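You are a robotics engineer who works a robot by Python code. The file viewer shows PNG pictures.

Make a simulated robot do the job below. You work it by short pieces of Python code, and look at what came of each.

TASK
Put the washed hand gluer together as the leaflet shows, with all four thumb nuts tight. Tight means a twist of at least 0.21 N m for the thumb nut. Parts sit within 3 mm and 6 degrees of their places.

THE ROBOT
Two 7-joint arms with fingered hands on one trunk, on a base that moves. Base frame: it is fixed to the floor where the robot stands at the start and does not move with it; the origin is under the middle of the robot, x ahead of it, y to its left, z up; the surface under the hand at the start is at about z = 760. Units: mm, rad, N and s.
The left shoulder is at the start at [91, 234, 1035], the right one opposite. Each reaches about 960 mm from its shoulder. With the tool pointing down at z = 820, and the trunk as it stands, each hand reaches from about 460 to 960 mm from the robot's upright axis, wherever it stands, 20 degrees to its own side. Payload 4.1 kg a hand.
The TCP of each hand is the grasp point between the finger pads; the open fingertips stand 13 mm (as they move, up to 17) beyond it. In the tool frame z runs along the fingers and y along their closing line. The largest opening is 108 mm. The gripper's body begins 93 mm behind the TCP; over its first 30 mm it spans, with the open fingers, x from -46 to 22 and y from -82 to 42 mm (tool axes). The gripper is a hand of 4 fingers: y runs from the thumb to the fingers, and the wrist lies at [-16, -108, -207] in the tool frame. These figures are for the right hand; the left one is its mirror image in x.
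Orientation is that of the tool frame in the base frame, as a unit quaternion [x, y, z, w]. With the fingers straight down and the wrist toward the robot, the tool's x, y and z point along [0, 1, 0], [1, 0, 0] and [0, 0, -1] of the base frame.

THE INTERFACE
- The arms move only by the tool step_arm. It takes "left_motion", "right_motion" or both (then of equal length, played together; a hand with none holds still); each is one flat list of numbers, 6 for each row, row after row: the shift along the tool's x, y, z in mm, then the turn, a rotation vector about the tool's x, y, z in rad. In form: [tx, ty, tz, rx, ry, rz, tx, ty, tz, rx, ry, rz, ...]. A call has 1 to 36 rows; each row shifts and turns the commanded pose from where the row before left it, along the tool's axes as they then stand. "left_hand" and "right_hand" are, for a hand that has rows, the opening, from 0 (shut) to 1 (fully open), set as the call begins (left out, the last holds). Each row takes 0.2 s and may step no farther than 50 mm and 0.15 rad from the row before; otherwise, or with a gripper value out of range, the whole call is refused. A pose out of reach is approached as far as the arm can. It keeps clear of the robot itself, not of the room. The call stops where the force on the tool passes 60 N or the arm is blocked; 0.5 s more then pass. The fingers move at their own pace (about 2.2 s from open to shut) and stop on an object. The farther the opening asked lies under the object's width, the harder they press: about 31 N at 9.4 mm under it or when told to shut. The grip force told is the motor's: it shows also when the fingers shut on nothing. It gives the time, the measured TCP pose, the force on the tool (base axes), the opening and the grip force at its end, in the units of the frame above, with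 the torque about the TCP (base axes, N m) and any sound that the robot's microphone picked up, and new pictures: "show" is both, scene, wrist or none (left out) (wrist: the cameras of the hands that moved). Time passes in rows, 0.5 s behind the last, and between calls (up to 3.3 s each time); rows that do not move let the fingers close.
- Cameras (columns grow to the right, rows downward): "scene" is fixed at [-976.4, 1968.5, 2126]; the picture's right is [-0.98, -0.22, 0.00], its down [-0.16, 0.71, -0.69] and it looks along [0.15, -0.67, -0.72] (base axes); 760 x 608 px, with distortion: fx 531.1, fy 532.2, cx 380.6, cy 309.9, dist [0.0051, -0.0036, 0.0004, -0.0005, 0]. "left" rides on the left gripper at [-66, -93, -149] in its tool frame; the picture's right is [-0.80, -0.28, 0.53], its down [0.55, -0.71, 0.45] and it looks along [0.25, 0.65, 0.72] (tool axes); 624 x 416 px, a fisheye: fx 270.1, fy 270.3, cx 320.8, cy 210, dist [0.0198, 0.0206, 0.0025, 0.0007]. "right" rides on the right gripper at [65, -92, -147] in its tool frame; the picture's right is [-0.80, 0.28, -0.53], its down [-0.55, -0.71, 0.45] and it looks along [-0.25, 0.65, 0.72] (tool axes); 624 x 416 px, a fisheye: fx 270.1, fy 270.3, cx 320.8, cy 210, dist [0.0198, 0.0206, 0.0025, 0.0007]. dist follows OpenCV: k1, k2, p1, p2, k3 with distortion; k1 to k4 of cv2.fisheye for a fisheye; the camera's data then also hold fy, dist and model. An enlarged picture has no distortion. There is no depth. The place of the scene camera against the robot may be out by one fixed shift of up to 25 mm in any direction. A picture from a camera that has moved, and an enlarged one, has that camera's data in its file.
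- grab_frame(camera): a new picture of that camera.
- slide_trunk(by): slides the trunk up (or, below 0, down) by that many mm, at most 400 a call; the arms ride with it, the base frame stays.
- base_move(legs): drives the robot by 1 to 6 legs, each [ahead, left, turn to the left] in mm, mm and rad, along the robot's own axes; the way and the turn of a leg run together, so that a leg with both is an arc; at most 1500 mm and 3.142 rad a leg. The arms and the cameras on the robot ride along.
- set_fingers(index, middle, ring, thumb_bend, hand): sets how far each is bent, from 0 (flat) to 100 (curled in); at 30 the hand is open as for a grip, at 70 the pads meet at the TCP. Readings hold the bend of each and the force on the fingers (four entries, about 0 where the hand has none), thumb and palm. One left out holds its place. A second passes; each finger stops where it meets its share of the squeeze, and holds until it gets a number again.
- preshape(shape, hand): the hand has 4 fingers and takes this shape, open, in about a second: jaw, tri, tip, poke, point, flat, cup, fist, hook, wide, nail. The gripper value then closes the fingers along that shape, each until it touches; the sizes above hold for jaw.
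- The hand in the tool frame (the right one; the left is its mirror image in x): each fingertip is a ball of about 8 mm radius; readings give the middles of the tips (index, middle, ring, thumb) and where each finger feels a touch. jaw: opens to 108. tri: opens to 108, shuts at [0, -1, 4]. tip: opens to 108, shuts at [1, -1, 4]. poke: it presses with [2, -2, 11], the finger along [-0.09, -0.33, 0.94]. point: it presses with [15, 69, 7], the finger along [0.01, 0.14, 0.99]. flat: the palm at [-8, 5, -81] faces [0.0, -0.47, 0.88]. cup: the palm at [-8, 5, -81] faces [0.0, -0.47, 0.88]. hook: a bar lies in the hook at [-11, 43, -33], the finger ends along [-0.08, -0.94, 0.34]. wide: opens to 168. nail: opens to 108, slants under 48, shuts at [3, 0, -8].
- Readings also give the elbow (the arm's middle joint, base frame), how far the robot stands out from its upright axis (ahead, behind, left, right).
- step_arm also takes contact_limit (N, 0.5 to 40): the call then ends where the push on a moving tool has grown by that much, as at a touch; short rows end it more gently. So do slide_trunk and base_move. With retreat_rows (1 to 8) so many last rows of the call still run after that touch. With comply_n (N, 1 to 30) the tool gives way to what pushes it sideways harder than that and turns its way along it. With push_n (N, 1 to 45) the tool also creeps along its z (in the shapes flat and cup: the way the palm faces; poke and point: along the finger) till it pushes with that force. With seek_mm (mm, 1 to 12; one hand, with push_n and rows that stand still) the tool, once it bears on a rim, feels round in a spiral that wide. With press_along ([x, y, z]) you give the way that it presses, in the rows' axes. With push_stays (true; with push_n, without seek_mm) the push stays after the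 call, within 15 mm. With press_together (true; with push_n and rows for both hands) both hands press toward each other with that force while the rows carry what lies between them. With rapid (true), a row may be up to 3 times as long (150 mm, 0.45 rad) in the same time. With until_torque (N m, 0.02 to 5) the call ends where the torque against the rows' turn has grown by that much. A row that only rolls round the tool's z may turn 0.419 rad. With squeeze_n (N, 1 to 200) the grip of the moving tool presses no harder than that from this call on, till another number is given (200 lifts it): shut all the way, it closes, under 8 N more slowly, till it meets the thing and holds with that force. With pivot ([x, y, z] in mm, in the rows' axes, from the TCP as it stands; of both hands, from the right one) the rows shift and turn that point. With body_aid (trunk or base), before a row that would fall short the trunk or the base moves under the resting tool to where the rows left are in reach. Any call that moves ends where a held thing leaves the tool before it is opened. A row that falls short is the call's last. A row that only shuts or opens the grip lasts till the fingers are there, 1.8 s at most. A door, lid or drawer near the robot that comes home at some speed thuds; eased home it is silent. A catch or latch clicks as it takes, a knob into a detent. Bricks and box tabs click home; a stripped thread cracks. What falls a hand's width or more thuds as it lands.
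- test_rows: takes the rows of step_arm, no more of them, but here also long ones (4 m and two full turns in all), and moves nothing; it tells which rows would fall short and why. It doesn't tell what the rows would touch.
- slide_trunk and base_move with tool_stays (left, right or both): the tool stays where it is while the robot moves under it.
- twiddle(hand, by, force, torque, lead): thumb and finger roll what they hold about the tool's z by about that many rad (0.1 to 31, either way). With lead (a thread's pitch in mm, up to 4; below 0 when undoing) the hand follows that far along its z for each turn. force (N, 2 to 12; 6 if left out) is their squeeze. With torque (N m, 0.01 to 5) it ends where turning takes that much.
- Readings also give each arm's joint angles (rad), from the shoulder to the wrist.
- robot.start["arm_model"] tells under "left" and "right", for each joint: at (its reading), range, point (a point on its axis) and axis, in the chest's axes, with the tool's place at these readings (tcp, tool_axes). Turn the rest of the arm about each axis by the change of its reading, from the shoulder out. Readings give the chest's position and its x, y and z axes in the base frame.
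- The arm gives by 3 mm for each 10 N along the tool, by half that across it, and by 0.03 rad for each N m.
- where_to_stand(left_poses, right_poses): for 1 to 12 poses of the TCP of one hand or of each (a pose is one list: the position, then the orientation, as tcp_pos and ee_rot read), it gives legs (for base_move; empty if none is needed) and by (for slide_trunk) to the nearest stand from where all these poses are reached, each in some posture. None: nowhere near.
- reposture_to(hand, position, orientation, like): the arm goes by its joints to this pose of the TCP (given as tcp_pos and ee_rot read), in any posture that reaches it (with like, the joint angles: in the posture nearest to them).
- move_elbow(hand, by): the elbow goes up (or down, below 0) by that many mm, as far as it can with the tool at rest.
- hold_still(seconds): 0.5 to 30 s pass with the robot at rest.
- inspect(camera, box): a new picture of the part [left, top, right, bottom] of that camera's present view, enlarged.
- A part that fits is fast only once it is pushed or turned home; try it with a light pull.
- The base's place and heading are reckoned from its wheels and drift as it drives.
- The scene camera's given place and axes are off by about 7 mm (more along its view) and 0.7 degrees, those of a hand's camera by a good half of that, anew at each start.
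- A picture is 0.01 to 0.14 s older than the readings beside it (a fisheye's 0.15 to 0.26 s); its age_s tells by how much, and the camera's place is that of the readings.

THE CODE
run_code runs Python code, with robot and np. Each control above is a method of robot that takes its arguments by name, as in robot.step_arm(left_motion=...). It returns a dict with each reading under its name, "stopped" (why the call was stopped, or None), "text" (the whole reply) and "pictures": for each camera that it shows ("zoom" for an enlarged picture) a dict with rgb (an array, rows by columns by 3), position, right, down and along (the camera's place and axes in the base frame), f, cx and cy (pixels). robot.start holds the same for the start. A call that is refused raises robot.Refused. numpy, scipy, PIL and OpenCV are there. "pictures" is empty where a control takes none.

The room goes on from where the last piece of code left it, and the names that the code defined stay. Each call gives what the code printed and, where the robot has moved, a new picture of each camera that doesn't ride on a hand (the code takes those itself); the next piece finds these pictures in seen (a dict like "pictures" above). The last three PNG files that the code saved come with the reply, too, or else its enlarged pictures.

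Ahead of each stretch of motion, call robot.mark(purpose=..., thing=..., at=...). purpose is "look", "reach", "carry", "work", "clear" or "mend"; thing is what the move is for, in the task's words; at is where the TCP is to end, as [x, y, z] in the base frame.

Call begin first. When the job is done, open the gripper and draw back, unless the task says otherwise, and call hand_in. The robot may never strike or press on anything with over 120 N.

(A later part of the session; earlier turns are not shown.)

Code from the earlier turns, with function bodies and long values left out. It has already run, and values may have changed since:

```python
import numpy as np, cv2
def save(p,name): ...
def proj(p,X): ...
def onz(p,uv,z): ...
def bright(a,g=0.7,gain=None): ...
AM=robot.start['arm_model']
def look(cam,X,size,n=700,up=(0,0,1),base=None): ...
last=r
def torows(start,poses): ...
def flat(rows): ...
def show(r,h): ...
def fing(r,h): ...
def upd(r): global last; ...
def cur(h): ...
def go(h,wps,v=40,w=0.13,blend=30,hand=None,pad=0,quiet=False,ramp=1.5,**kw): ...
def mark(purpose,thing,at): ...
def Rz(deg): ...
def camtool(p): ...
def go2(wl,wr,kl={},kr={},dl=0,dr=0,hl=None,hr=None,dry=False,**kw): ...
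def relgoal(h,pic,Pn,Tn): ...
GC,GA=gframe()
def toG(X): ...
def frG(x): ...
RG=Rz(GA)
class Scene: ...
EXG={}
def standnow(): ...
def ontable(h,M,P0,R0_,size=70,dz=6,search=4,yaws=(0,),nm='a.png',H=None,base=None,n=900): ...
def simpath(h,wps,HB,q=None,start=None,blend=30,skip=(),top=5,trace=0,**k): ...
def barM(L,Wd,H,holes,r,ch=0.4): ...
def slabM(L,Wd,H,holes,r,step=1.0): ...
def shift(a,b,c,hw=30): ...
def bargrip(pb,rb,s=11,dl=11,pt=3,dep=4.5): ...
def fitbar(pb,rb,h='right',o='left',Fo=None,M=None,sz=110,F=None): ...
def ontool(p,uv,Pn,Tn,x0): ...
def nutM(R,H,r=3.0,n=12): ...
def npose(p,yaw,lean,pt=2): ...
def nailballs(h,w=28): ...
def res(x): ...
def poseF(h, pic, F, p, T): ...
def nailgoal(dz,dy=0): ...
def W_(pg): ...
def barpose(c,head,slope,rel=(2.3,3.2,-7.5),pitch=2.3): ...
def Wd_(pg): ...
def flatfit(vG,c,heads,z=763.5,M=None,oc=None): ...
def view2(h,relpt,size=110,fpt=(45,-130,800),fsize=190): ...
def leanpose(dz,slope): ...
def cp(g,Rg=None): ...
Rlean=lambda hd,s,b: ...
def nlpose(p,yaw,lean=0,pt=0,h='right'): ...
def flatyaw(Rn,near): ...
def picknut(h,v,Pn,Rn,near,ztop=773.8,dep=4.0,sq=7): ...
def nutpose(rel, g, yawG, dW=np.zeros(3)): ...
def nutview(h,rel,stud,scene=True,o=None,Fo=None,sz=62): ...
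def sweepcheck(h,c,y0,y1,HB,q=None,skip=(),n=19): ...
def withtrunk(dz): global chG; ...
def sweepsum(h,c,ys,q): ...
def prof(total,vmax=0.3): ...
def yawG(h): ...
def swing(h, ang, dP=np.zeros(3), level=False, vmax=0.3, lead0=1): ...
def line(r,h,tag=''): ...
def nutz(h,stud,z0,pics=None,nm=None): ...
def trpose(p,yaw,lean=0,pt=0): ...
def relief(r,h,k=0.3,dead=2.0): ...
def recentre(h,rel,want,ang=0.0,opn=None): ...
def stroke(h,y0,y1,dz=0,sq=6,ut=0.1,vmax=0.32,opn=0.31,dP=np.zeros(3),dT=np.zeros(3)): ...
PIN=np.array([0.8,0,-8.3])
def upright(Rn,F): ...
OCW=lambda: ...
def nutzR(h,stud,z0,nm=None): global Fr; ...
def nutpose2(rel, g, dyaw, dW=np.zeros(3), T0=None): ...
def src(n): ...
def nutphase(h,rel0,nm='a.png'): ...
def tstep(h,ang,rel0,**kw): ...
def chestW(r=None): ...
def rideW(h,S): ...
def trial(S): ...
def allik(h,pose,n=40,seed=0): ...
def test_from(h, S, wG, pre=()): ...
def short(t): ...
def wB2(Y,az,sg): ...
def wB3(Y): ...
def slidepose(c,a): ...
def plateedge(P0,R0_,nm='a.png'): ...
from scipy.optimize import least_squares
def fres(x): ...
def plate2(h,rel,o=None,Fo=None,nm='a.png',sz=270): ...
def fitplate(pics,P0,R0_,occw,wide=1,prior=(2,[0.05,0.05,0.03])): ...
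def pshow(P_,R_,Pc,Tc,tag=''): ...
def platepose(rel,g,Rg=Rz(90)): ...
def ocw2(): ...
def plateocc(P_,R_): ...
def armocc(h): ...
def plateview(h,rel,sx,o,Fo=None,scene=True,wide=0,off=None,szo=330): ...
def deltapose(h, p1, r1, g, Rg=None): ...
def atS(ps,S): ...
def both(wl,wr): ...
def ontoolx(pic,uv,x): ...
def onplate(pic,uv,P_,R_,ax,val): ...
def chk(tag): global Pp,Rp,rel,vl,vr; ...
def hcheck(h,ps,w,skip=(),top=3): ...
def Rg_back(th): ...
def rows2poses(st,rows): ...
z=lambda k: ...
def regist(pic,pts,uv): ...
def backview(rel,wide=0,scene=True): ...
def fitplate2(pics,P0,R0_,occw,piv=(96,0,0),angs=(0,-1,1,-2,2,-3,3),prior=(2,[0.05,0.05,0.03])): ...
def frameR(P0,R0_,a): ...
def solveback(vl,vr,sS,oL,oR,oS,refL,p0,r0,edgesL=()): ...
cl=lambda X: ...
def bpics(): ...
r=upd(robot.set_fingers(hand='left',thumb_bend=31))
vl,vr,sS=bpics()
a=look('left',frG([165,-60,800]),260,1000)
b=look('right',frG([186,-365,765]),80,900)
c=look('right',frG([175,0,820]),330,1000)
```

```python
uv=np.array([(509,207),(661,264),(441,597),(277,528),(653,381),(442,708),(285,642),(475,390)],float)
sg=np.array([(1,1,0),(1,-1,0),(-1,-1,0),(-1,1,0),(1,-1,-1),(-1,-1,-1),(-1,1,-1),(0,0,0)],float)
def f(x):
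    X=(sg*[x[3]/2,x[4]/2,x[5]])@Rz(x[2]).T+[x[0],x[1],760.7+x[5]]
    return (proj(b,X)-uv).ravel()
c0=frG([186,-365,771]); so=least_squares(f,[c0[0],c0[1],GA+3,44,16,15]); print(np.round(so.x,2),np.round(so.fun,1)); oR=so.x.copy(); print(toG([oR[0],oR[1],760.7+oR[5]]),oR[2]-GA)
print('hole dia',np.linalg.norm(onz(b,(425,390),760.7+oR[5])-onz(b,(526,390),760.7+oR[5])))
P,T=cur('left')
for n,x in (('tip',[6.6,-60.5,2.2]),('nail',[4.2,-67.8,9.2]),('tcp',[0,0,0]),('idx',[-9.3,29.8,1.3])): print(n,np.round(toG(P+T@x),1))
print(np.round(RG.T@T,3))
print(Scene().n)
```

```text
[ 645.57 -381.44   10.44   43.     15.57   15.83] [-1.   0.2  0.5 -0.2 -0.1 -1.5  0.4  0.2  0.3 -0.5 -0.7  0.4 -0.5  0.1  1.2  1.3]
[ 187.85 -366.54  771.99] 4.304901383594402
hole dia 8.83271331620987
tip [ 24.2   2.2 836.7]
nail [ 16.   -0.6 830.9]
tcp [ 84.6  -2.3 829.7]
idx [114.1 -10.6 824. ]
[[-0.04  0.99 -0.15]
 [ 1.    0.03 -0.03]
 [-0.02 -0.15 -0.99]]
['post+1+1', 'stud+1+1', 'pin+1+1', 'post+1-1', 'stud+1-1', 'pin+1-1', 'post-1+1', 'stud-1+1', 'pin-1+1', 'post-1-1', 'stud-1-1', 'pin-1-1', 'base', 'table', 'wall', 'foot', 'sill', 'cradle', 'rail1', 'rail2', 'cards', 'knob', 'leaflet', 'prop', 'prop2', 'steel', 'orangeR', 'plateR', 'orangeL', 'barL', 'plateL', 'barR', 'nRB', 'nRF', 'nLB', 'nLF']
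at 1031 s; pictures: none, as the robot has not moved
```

```python
EXG['plateL']=(np.array([58.8,0,832.]),EXG['plateR'][1],EXG['plateR'][2])
print(standnow())
h='left'
for yawp in (90,-90):
  for lean in (-25,-18,18,25):
    ps=nlpose([-58.8,95.8,846],yawp,lean,0,h); z=RG.T@ps[1][:,2]
    if z[0]<0: continue
    pk=nlpose([96,252,766],-2,lean,0,h)
    print('yaw',yawp,'lean',lean,'z',np.round(z,2),'\n  place',hcheck(h,ps,16,('plateR','pin-1+1'),3),'\n  open ',hcheck(h,ps,26,('plateR','pin-1+1'),3),'\n  pick',hcheck(h,pk,24,('orangeL','table'),3))
    P,T=cur(h)
    wl=[(P+[0,0,130],T),nlpose([90,250,950],-2,lean,0,h),pk,nlpose([70,250,860],-2,lean,0,h),nlpose([-40,230,960],yawp/2,lean,0,h),nlpose([-70,100,940],yawp,lean,0,h),ps]
    print('  ',short(robot.test_rows(left_motion=flat(torows(cur(h),wl)))['text']))
    simpath(h,wl,nailballs(h,20),skip=('orangeL','table','plateR','plateL','pin-1+1'))
```

```text
[-560.1   110.05    0.04    4.07]
yaw 90 lean 18 z [ 0.31 -0.   -0.95] 
  place [(5.8, 'post-1+1', 3), (13.3, 'barL', 7), (17.3, 'nLF', 7)] 
  open  [(5.8, 'post-1+1', 3), (13.3, 'barL', 7), (17.3, 'nLF', 7)] 
  pick [(2.1, 'leaflet', 3), (5.3, 'foot', 3), (66.2, 'nLB', 57)]
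   every row is in reach
clear [(5.8, 'post-1+1', 3, [-57, 96, 838]), (9.7, 'barL', 3, [-61, 97, 876]), (12.0, 'nLF', 3, [-63, 98, 884]), (12.8, 'leaflet', 3, [94, 250, 773]), (20.0, 'steel', 40, [85, -2, 830])] margin 0.00 err 1.9 [ 1.84  0.35 -1.58  1.64 -1.56  1.92  0.12]
yaw 90 lean 25 z [ 0.42 -0.   -0.91] 
  place [(6.7, 'post-1+1', 3), (18.9, 'barL', 7), (22.8, 'nLF', 7)] 
  open  [(6.7, 'post-1+1', 3), (18.9, 'barL', 7), (22.8, 'nLF', 7)] 
  pick [(2.1, 'leaflet', 3), (5.4, 'foot', 3), (84.6, 'nLB', 57)]
   every row is in reach
clear [(6.7, 'post-1+1', 3, [-56, 96, 838]), (10.6, 'barL', 3, [-61, 97, 876]), (12.8, 'leaflet', 3, [94, 249, 773]), (12.9, 'nLF', 3, [-62, 98, 885]), (20.0, 'steel', 40, [85, -2, 830])] margin 0.00 err 2.7 [ 1.85  0.33 -1.59  1.69 -1.63  1.93  0.23]
yaw -90 lean -25 z [ 0.42  0.   -0.91] 
  place [(8.4, 'post-1+1', 37), (15.2, 'nLF', 33), (18.3, 'barL', 33)] 
  open  [(8.4, 'post-1+1', 37), (15.2, 'nLF', 33), (18.3, 'barL', 33)] 
  pick [(-8.9, 'post+1+1', 57), (-8.9, 'post-1+1', 57), (-4.1, 'barL', 59)]
   every row is in reach
clear [(-27.8, 'barL', 57, [95, 256, 793]), (-22.1, 'nLF', 57, [81, 255, 813]), (-17.6, 'post-1+1', 57, [87, 256, 790]), (-11.7, 'stud-1+1', 57, [81, 255, 813]), (-8.0, 'post+1+1', 57, [95, 256, 787])] margin 0.00 err 13.2 [ 2.01  0.85 -1.91  2.06 -1.9   0.36 -2.92]
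yaw -90 lean -18 z [ 0.31  0.   -0.95] 
  place [(7.8, 'post-1+1', 37), (12.5, 'nLF', 33), (14.6, 'barL', 40)] 
  open  [(7.8, 'post-1+1', 37), (12.5, 'nLF', 33), (14.6, 'barL', 40)] 
  pick [(-6.5, 'post+1+1', 57), (-5.8, 'post-1+1', 57), (-5.5, 'barL', 57)]
   row 6, 7 (row 6: joint 7 at its end ; short by 57.0 mm and 0.332 rad; another posture of the arm reaches the last pose; 
clear [(-17.5, 'nLF', 57, [85, 254, 800]), (-17.0, 'barL', 57, [89, 255, 784]), (-10.0, 'post-1+1', 57, [90, 255, 780]), (-6.4, 'nLB', 57, [95, 255, 786]), (-5.7, 'post+1+1', 57, [95, 255, 777])] margin 0.00 err 17.1 [ 1.64  0.91 -1.51  1.98 -1.61  0.65 -3.  ]
at 1031 s; pictures: scene
```

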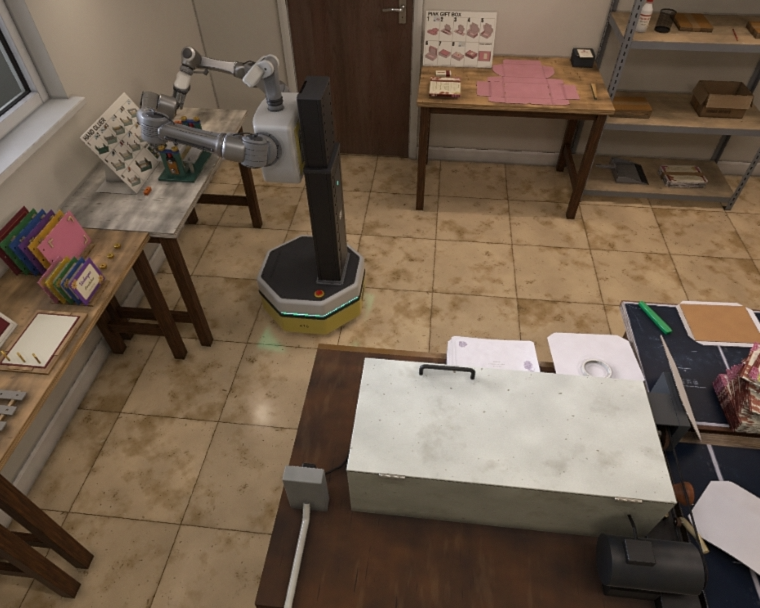

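```python
print(np.round(np.array(AM['left']['range']),2).tolist())
h='left'; P,T=cur(h)
wps=[(P+RG@[0.8,0,7],T),(P+RG@[6,0,20],T),(P+RG@[13,0,45],T)]
mark('clear','back plate',wps[-1][0])
r=go(h,wps,v=5,blend=4,contact_limit=5); print(r['left_finger forces'],r['left_touch'])
vr=look('right',frG([55,-60,850]),170,1000); save(vr['rgb'],'b.png')
vl=look('left',frG([40,-40,836]),300,1000); save(vl['rgb'],'a.png')
```

```text
[[-1.15, 2.97], [-0.4, 2.57], [-2.57, 2.57], [0.03, 2.51], [-2.86, 2.86], [-2.01, 2.01], [-3.0, 3.0]]
t 1033.5 left P [515.4 -30.3 878.7] yaw 7.92 z-axis [-0.145, -0.045, -0.988] w 73.8 grip 0.0 F [0.3, 0.7, 0.1] M [0.02, 0.02, -0.01] | stopped: None
   > left joints allow a turn about the tool's z of: [0.873, -1.222]
   rows 11 err [-1.53 -1.44 -0.5 ] [-1.3 -4.4 -2.6]
Traceback (most recent call last):
  File "code476", line 5, in <module>
    r=go(h,wps,v=5,blend=4,contact_limit=5); print(r['left_finger forces'],r['left_touch'])
                                                                           ~^^^^^^^^^^^^^^
KeyError: 'left_touch'
at 1034 s; pictures: scene
```

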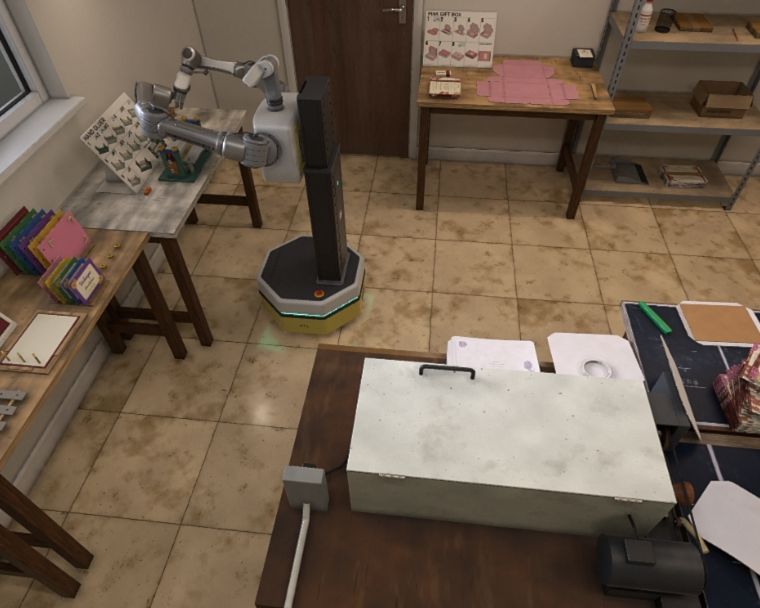

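```python
vr=look('right',frG([55,-60,850]),170,1000); save(vr['rgb'],'b.png')
vl=look('left',frG([40,-20,836]),330,1000); save(vl['rgb'],'a.png')
h='left'; P,T=cur(h)
for lean in (10,15,20):
    ps=nlpose([-58.8,95.8,846],90,lean,0,h); pk=nlpose([96,252,766],-2,lean,0,h)
    print(lean,hcheck(h,ps,26,('plateR','pin-1+1'),3),hcheck(h,pk,24,('orangeL','table'),3))
    wl=[(P+[0,0,75],T),nlpose([85,170,965],0,lean*0.7,0,h),nlpose([80,250,900],-2,lean,0,h)]
    q=simpath(h,wl,nailballs(h,80),skip=('orangeL','table','plateR','plateL','pin-1+1'),blend=50)
    wl2=[pk,nlpose([80,250,850],-2,lean,0,h),nlpose([-50,230,900],45,lean,0,h),nlpose([-85,130,945],85,lean,0,h),nlpose([-70,96,920],90,lean,0,h),ps]
    simpath(h,wl2,nailballs(h,20),q=q,start=wl[-1],skip=('orangeL','table','plateR','plateL','pin-1+1'))
    print(short(robot.test_rows(left_motion=flat(torows(cur(h),wl+wl2)))['text']))
```

```text
10 [(4.8, 'post-1+1', 3), (6.9, 'barL', 7), (9.6, 'nLF', 8)] [(2.0, 'leaflet', 3), (5.1, 'foot', 3), (45.7, 'nLB', 57)]
clear [(18.1, 'steel', 37, [96, -4, 874]), (28.3, 'leaflet', 3, [96, -4, 874]), (35.2, 'nLB', 34, [85, 162, 950]), (40.3, 'stud+1+1', 34, [86, 150, 953]), (43.8, 'prop2', 3, [96, -4, 874])] margin 0.63 err 0.0 [ 1.62  1.14 -1.41  1.79 -1.82  1.02 -1.99]
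clear [(4.8, 'post-1+1', 3, [-58, 96, 838]), (6.9, 'barL', 7, [-58, 96, 839]), (9.5, 'nLF', 7, [-60, 96, 848]), (13.0, 'leaflet', 3, [94, 251, 773]), (18.0, 'stud-1+1', 7, [-58, 96, 838])] margin 0.00 err 1.4 [ 1.83  0.36 -1.58  1.57 -1.49  1.92 -0.01]
every row is in reach
15 [(5.4, 'post-1+1', 3), (10.9, 'barL', 7), (15.0, 'nLF', 8)] [(2.1, 'leaflet', 3), (5.3, 'foot', 3), (58.5, 'nLB', 57)]
clear [(18.1, 'steel', 37, [96, -4, 874]), (28.3, 'leaflet', 3, [96, -4, 874]), (35.2, 'nLB', 34, [85, 162, 950]), (40.3, 'stud+1+1', 34, [86, 149, 953]), (43.8, 'prop2', 3, [96, -4, 874])] margin 0.63 err 0.0 [ 1.57  1.17 -1.38  1.79 -1.79  0.95 -2.  ]
clear [(5.4, 'post-1+1', 3, [-57, 96, 838]), (10.1, 'barL', 6, [-60, 96, 855]), (12.7, 'nLF', 6, [-61, 96, 864]), (13.1, 'leaflet', 3, [94, 250, 773]), (20.7, 'foot', 3, [94, 250, 773])] margin 0.00 err 1.6 [ 1.83  0.35 -1.57  1.61 -1.54  1.92  0.07]
every row is in reach
20 [(6.1, 'post-1+1', 3), (14.9, 'barL', 7), (18.9, 'nLF', 7)] [(2.1, 'leaflet', 3), (5.3, 'foot', 3), (71.4, 'nLB', 57)]
clear [(18.1, 'steel', 37, [96, -4, 874]), (28.3, 'leaflet', 3, [96, -4, 874]), (35.2, 'nLB', 34, [85, 161, 950]), (40.3, 'stud+1+1', 34, [86, 149, 953]), (43.8, 'prop2', 3, [96, -4, 874])] margin 0.63 err 0.0 [ 1.52  1.2  -1.35  1.79 -1.75  0.88 -2.01]
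clear [(6.1, 'post-1+1', 3, [-57, 96, 838]), (11.2, 'barL', 3, [-62, 96, 876]), (13.1, 'leaflet', 3, [94, 250, 773]), (13.7, 'nLF', 3, [-64, 96, 886]), (20.8, 'foot', 3, [94, 250, 773])] margin 0.00 err 2.0 [ 1.84  0.34 -1.57  1.65 -1.59  1.93  0.15]
every row is in reach
at 1034 s; pictures: scene, b.png, a.png
```

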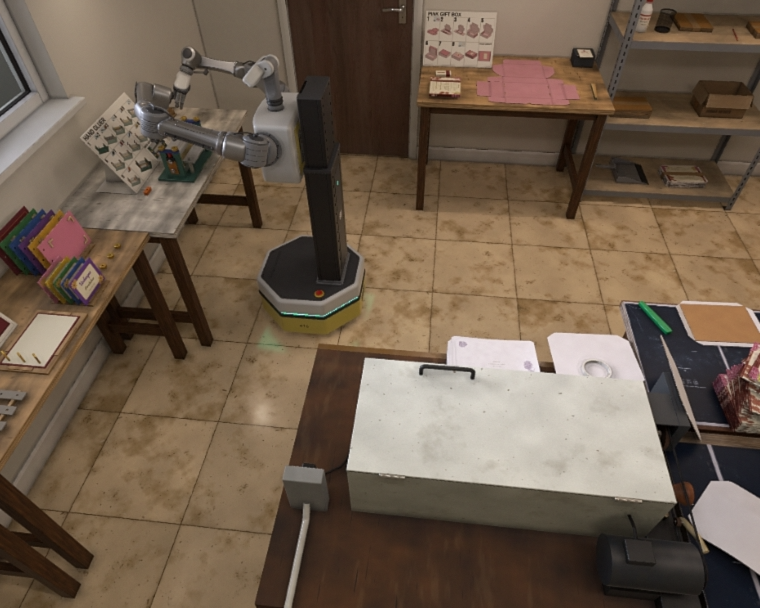

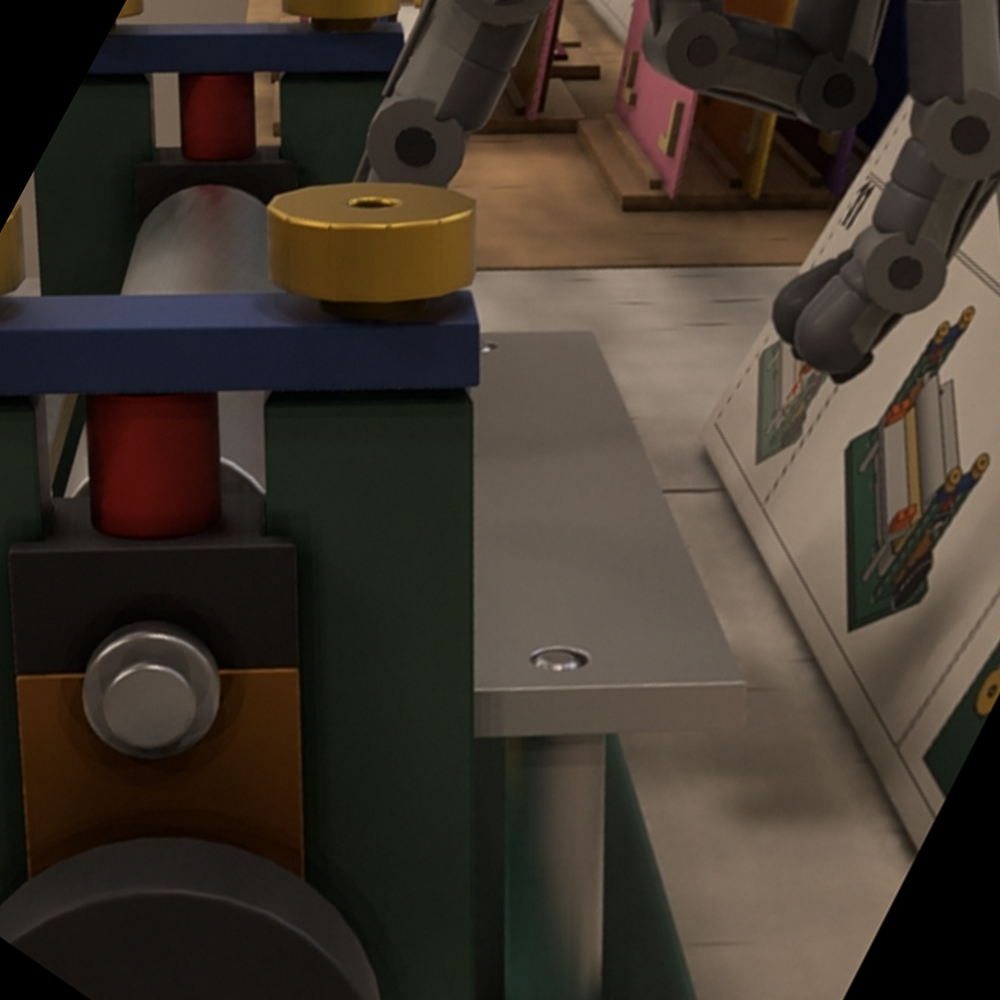

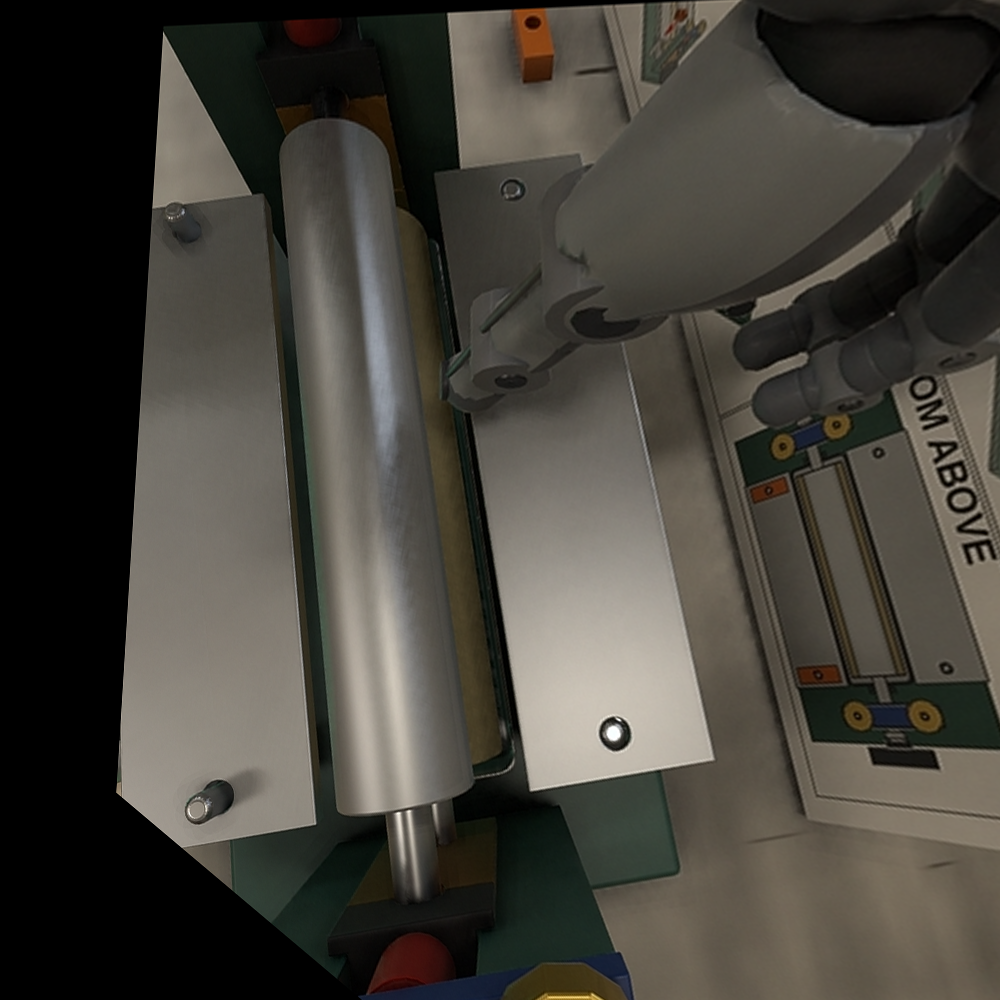

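```python
h='left'; P,T=cur(h); LL=18
wl=[(P+[0,0,75],T),nlpose([85,170,965],0,LL*0.7,0,h),nlpose([78,250,890],-2,LL,0,h)]
mark('reach','left orange block',nlpose([96,252,766],-2,LL,0,h)[0])
r=go(h,wl,v=38,blend=50)
print(hcheck('left',cur('left'),108),hcheck('right',cur('right'),108))
```

```text
t 1036.2 left P [471.5 219.5 887.6] yaw 4.12 z-axis [0.027, -0.307, -0.951] w 73.7 grip 0.2 F [-0.3, -0.5, -0.5] M [0.02, -0.03, 0.0] | stopped: None
   > left joints allow a turn about the tool's z of: [0.524, -5.934]
   rows 11 err [0.85 1.44 1.21] [ 1.5 -5.  -0.2]
[(42.2, 'leaflet', 3), (79.9, 'prop2', 3), (97.9, 'nLB', 34)] [(110.2, 'orangeR', 34), (112.3, 'table', 34), (122.5, 'rail2', 37)]
at 1036 s; pictures: scene
```

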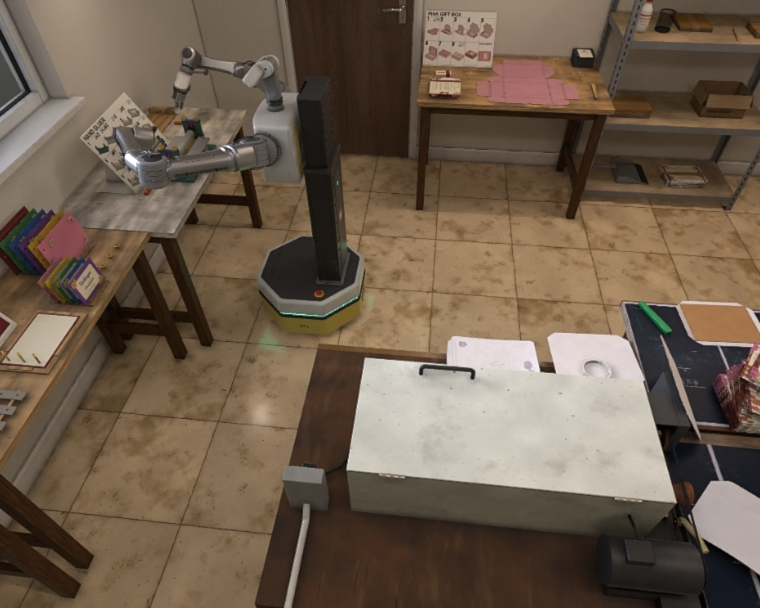

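```python
r=upd(robot.preshape(shape='nail',hand='left')); show(r,'left')
r=upd(robot.preshape(shape='nail',hand='right')); show(r,'right')
OM=slabM(43.2,15.7,15.8,[0],4.45)
vL,PL_,RL_=ontable('left',OM,frG([96,252,772.1]),RG@Rz(88),size=130,dz=6,search=5,nm='a.png')
vR,PR_,RR_=ontable('right',OM,frG([187.8,-366.5,772.1]),RG@Rz(4.3),size=110,dz=6,search=4,nm='b.png')
```

```text
t 1037.1 left P [471.3 218.2 885.9] yaw 4.12 z-axis [0.027, -0.307, -0.951] w 100.6 grip 0.0 F [0.1, -0.4, 0.5] M [-0.01, 0.01, 0.02] | stopped: None
t 1038.3 right P [ 601.9 -380.2  875.2] yaw 99.34 z-axis [0.415, 0.076, -0.907] w 102.7 grip 0.0 F [-0.4, -0.5, -0.7] M [0.0, 0.0, -0.02] | stopped: None
best inliers 158/180
found [489.34 218.12 777.19] G [ 96.6 246.3 772.7] shift [ 1.17 -5.63  0.55] yaw 95.56 in tool [ 33.06  18.71 104.87] pic-read [-1.2 -0.2  1.1]
best inliers 208/245
found [ 646.17 -381.32  776.  ] G [ 188.5 -366.5  771.5] shift [ 0.65  0.09 -0.64] yaw 10.49 in tool [  2.47  -8.71 107.99] pic-read [ 0.4 -0.3 -0.1]
at 1042 s; pictures: scene, a.png, b.png
```

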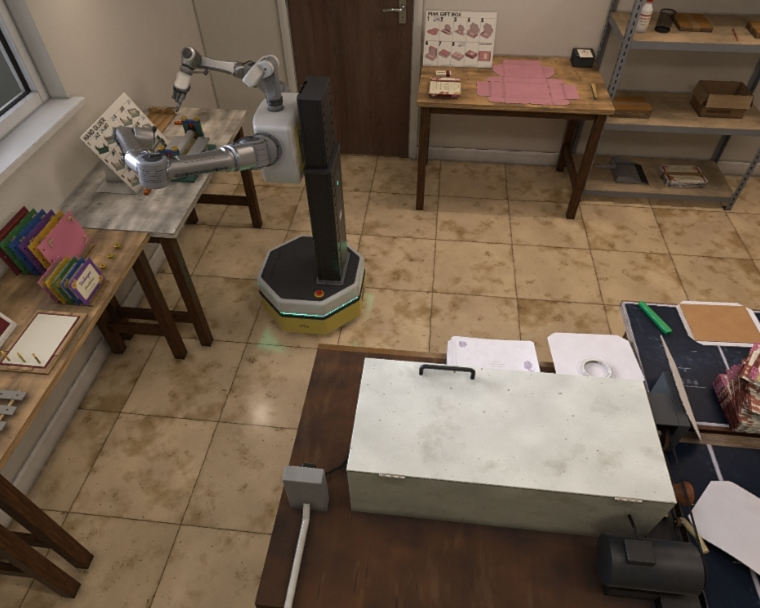

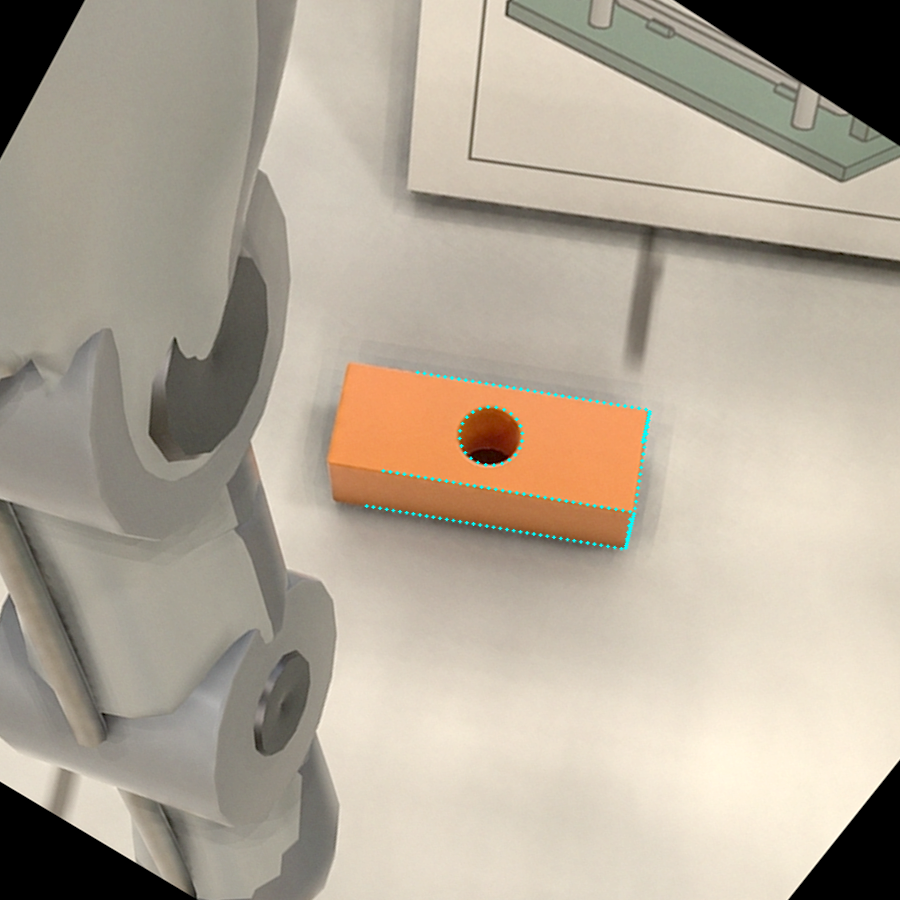

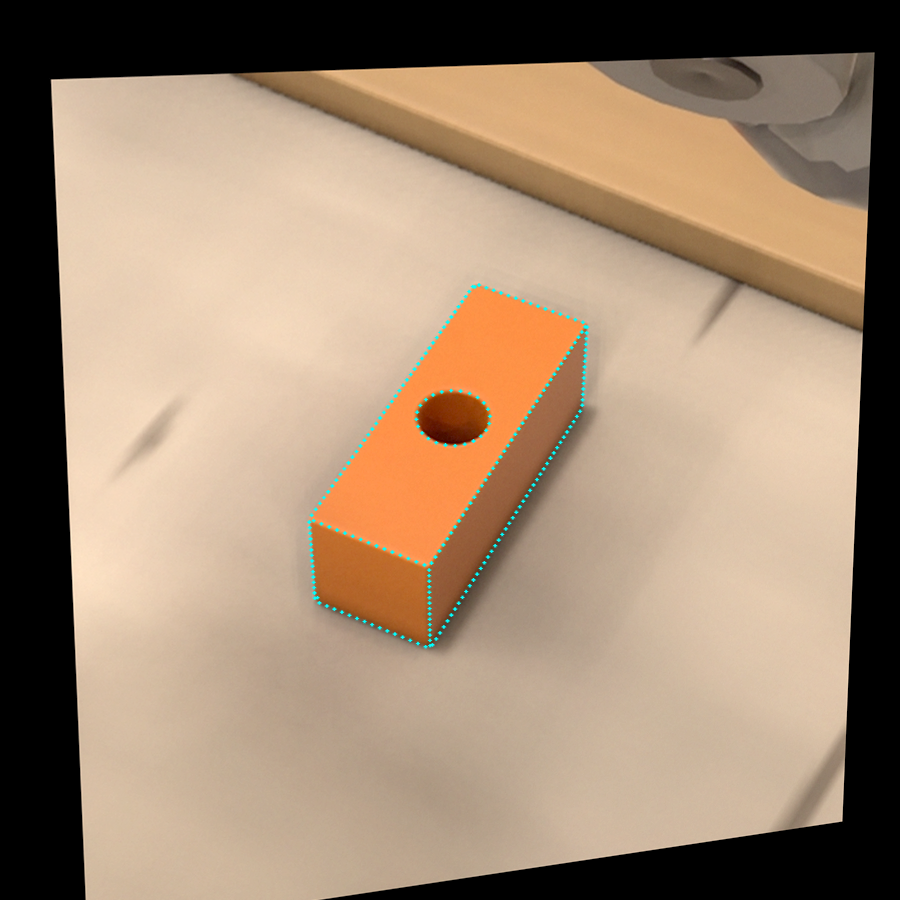

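```python
for z in (761,763,765):
    print(z,[np.round(toG(onz(vL,uv,z)),1).tolist() for uv in ((409,190),(899,260))])
print(GA, last['left_fingertips'],last['right_fingertips'])
h='left'
yL=95.56-GA-90; gL=toG(PL_); yR=10.49-GA+90; gR=toG(PR_)
print(yL,gL,yR,gR)
for w in (22,24,26):
    for pt in (-5,0,5):
        pk=nlpose([gL[0],gL[1],766],yL,LL,pt,h); print(w,pt,np.round(RG.T@pk[1][:,2],2),hcheck(h,pk,w,('orangeL',),3))
print(hcheck('right',nlpose([gR[0],gR[1],766],yR,25,0,'right'),26,('orangeR',),3))
for lean in (15,18,22,25): print(lean,hcheck('right',nlpose([-58.8,-95.8,846],90,lean,0,'right'),26,('plateR','pin-1-1'),3))
```

```text
761 [[142.1, 266.3, 756.5], [142.6, 189.2, 756.5]]
763 [[141.1, 266.0, 758.5], [141.5, 189.5, 758.5]]
765 [[140.0, 265.8, 760.5], [140.4, 189.8, 760.5]]
6.133178793313249 [[0.0, 61.4, 3.2], [10.0, -4.1, -51.4], [27.1, -8.5, -59.8], [7.7, -62.0, 1.7]] [[1.9, 59.5, 3.1], [-10.0, -3.3, -48.5], [-26.5, -8.2, -59.7], [-7.1, -60.3, 2.0]]
-0.5731787933132466 [ 96.56 246.28 772.65] 94.35682120668675 [ 188.45 -366.48  771.46]
22 -5 [-0.09 -0.31 -0.95] [(-0.7, 'table', 0), (0.5, 'leaflet', 3), (2.2, 'foot', 3)]
22 0 [-0.   -0.31 -0.95] [(0.9, 'table', 0), (2.4, 'leaflet', 3), (5.4, 'foot', 3)]
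22 5 [ 0.08 -0.31 -0.95] [(-0.3, 'table', 34), (4.6, 'leaflet', 3), (8.7, 'foot', 3)]
24 -5 [-0.09 -0.31 -0.95] [(-0.7, 'table', 0), (-0.4, 'leaflet', 3), (1.9, 'foot', 3)]
24 0 [-0.   -0.31 -0.95] [(0.9, 'table', 0), (1.6, 'leaflet', 3), (5.2, 'foot', 3)]
24 5 [ 0.08 -0.31 -0.95] [(-0.4, 'table', 34), (3.8, 'leaflet', 3), (8.5, 'foot', 3)]
26 -5 [-0.09 -0.31 -0.95] [(-1.3, 'leaflet', 3), (-0.8, 'table', 0), (1.6, 'foot', 3)]
26 0 [-0.   -0.31 -0.95] [(0.7, 'leaflet', 3), (0.9, 'table', 0), (5.0, 'foot', 3)]
26 5 [ 0.08 -0.31 -0.95] [(-0.5, 'table', 34), (3.0, 'leaflet', 3), (8.4, 'foot', 3)]
[(0.1, 'table', 0), (40.4, 'cradle', 37), (56.4, 'rail2', 37)]
15 [(7.5, 'post-1-1', 37), (12.1, 'nRF', 33), (12.3, 'barR', 41)]
18 [(7.8, 'post-1-1', 37), (12.5, 'nRF', 33), (14.6, 'barR', 40)]
22 [(8.1, 'post-1-1', 37), (13.8, 'nRF', 33), (16.9, 'barR', 40)]
25 [(8.4, 'post-1-1', 37), (15.2, 'nRF', 33), (18.3, 'barR', 33)]
at 1042 s; pictures: none, as the robot has not moved
```

```python
LR=20
hovL=nlpose([gL[0]-0.5,gL[1]+2,792],yL,LL,2,'left'); hovR=nlpose([gR[0]-2,gR[1],792],yR,LR,0,'right')
wl=[nlpose([84,249,850],yL,LL,1,'left'),hovL]; wr=[hovR]
mark('reach','orange blocks',hovR[0])
r=go2(wl,wr,kl=dict(v=12,ramp=2.5),kr=dict(v=12,ramp=2.5),hl=0.22,hr=0.25,dl=1,dr=1,squeeze_n=7)
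fing(r,'left'); fing(r,'right')
vL,PL_,RL_=ontable('left',OM,PL_,RL_,size=110,dz=0,search=4,nm='a.png')
vR,PR_,RR_=ontable('right',OM,PR_,RR_,size=90,dz=0,search=4,nm='b.png')
```

```text
t 1047.8 left P [488.9 216.8 790.2] yaw 6.26 z-axis [0.056, -0.306, -0.95] w 23.8 grip 0.1 F [-0.4, -0.4, 0.2] M [0.01, 0.0, 0.0] | stopped: None
   > left joints allow a turn about the tool's z of: [0.349, -5.585]
   > right joints allow a turn about the tool's z of: [1.396, 0.0]
   rows 12 err [-0.14 -1.5   1.8 ] [-2.3  9.6  1.3]
t 1047.8 right P [ 648.9 -382.3  788.1] yaw 100.33 z-axis [0.339, 0.061, -0.939] w 27.6 grip 0.1 F [-0.1, 0.4, -0.8] M [-0.03, 0.0, -0.02] | stopped: None
   > left joints allow a turn about the tool's z of: [0.349, -5.585]
   > right joints allow a turn about the tool's z of: [1.396, 0.0]
   rows 12 err [ 1.15 -1.41 -0.91] [ 0.1 -2.4 -2.8]
   tips [[-2.2, 19.9, -7.3], [9.3, -3.7, -51.1], [26.9, -8.5, -58.8], [-0.5, -20.0, -9.0]] ff [0.0, 0.0, 0.0, 0.1, 0.0, 0.0] bend [70.0, 93.0, 95.0, 30.0] q [1.393, 1.096, -1.4, 1.78, -2.042, 0.817, -1.826]
   tips [[1.6, 22.2, -8.0], [-8.5, -3.3, -51.3], [-26.5, -8.2, -59.7], [-0.1, -21.1, -9.5]] ff [0.1, 0.0, 0.1, 0.0, 0.0, 0.1] bend [68.0, 93.0, 95.0, 30.0] q [1.138, 0.939, -0.894, 0.314, -1.061, 1.553, 0.909]
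best inliers 124/140
found [491.13 217.58 776.87] G [ 98.3 245.6 772.3] shift [ 1.79 -0.54 -0.32] yaw 95.66 in tool [ 5.53  1.42 11.62] pic-read [ 0.6 -1.  -0.6]
best inliers 168/188
found [ 646.   -380.65  776.09] G [ 188.4 -365.8  771.6] shift [-0.16  0.66  0.09] yaw 10.56 in tool [ 7.29  1.69 11.11] pic-read [0.4 0.5 0.9]
at 1048 s; pictures: scene, a.png, b.png
```

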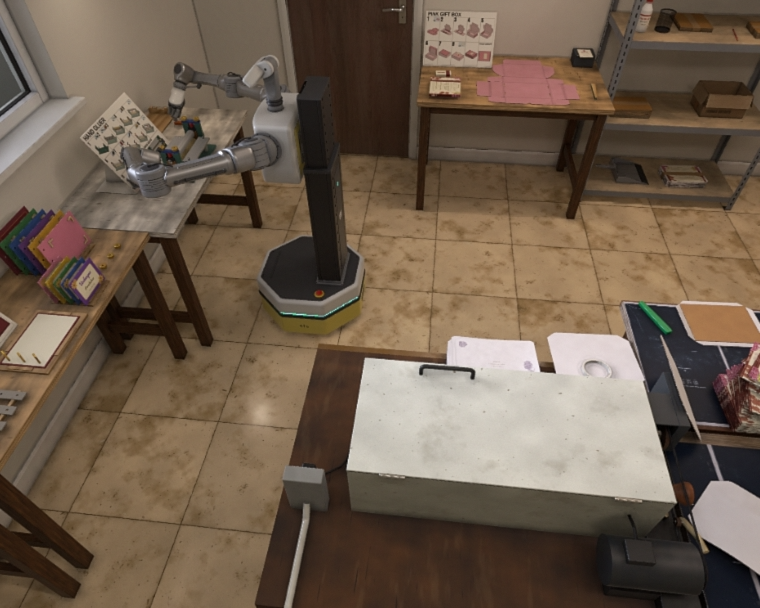

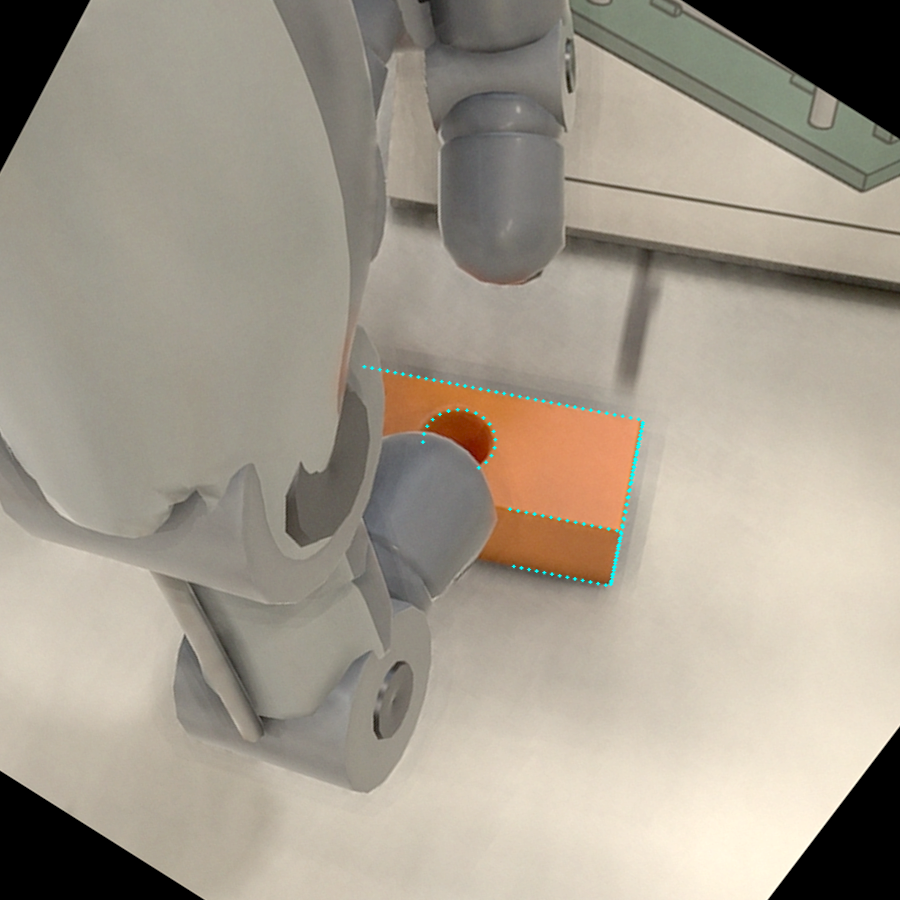

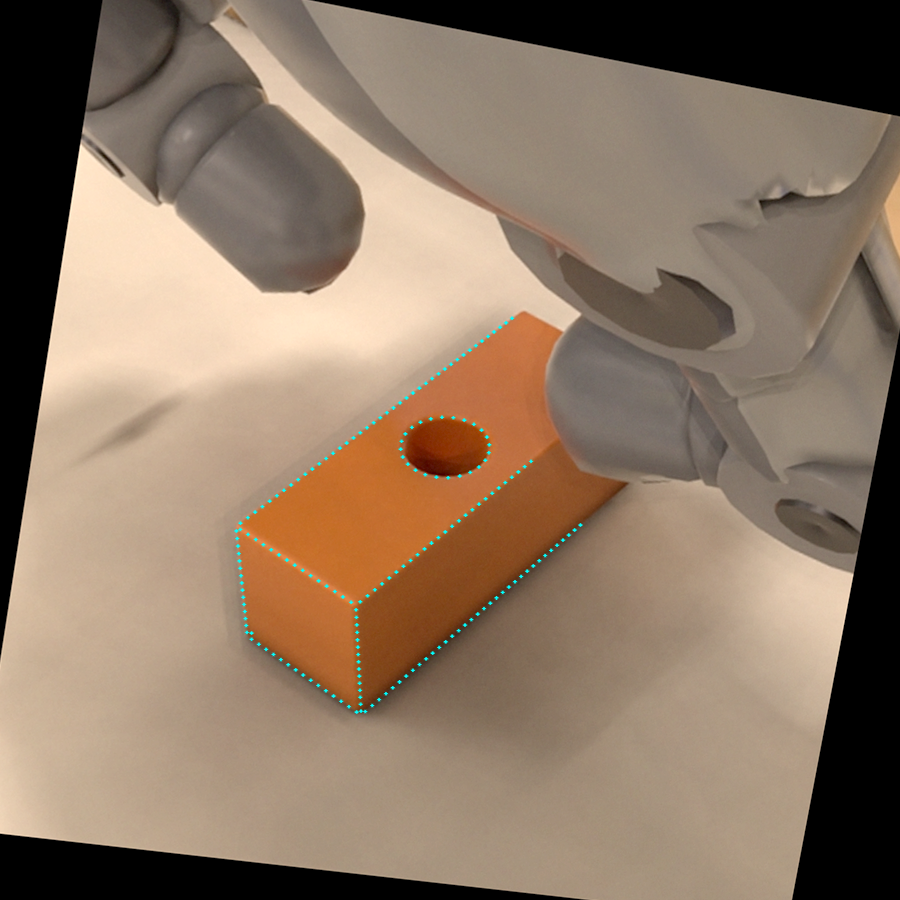

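```python
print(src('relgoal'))
def ogoal(h,v,Pb,Rb,yaw,lean,pt,dep,dx=0):
    g=toG(Pb)+[dx,0,-dep]; P,T=nlpose(g,yaw,lean,pt,h); return relgoal(h,v,P,T)
gl=ogoal('left',vL,PL_,RL_,95.66-GA-90-1.5,LL,2,4.8,-0.7); gr=ogoal('right',vR,PR_,RR_,10.56-GA+90+1.5,LR,1,4.8)
print(np.round(gl[0]-cur('left')[0],1),np.round(gr[0]-cur('right')[0],1))
wl=[(gl[0]+[0,0,15],gl[1]),gl,gl]; wr=[(gr[0]+[0,0,15],gr[1]),gr]
r=go2(wl[:2],wr,kl=dict(v=4.5,w=0.03,blend=3),kr=dict(v=4.5,w=0.03,blend=3),contact_limit=4)
fing(r,'left'); fing(r,'right')
vL,PL_,RL_=ontable('left',OM,PL_,RL_,size=110,dz=0,search=3,nm='a.png')
vR,PR_,RR_=ontable('right',OM,PR_,RR_,size=90,dz=0,search=3,nm='b.png')
for h,v,Pb in (('left',vL,PL_),('right',vR,PR_)):
    Pc,Tc=camtool(v); print(h,'pinch - top centre (G)',np.round(RG.T@(Pc+Tc@(PIN*[1 if h=='right' else -1,1,1])-Pb),2))
```

```text
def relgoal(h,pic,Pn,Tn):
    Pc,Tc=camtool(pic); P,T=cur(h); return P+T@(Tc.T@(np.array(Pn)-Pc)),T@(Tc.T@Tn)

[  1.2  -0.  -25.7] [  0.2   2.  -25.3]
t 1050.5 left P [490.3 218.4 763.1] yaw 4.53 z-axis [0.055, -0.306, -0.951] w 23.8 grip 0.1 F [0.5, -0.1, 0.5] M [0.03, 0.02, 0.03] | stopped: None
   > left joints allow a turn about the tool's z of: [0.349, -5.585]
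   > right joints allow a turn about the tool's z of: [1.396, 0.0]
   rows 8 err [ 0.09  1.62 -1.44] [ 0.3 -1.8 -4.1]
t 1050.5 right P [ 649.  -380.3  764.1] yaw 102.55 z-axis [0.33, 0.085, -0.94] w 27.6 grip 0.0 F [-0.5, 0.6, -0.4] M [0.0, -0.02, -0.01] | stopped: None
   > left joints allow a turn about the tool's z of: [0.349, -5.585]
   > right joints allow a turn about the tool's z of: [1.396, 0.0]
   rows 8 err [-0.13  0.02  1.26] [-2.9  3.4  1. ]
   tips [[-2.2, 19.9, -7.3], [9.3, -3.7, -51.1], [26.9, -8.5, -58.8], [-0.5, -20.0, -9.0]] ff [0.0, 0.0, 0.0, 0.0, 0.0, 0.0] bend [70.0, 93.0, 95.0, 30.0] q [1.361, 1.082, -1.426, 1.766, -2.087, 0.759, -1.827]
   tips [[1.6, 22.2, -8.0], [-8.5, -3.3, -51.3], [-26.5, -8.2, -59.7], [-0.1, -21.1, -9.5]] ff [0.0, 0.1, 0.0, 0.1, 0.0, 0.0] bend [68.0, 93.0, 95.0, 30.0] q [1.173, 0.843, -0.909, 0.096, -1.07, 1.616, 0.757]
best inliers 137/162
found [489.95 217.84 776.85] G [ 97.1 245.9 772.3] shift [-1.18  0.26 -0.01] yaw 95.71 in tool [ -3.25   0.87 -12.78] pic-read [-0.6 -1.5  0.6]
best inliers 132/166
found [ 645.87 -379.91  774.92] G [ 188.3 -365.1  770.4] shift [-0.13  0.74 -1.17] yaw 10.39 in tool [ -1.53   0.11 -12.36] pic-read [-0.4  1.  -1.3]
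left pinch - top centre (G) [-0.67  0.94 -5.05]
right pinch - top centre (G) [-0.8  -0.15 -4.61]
at 1050 s; pictures: scene, a.png, b.png
```

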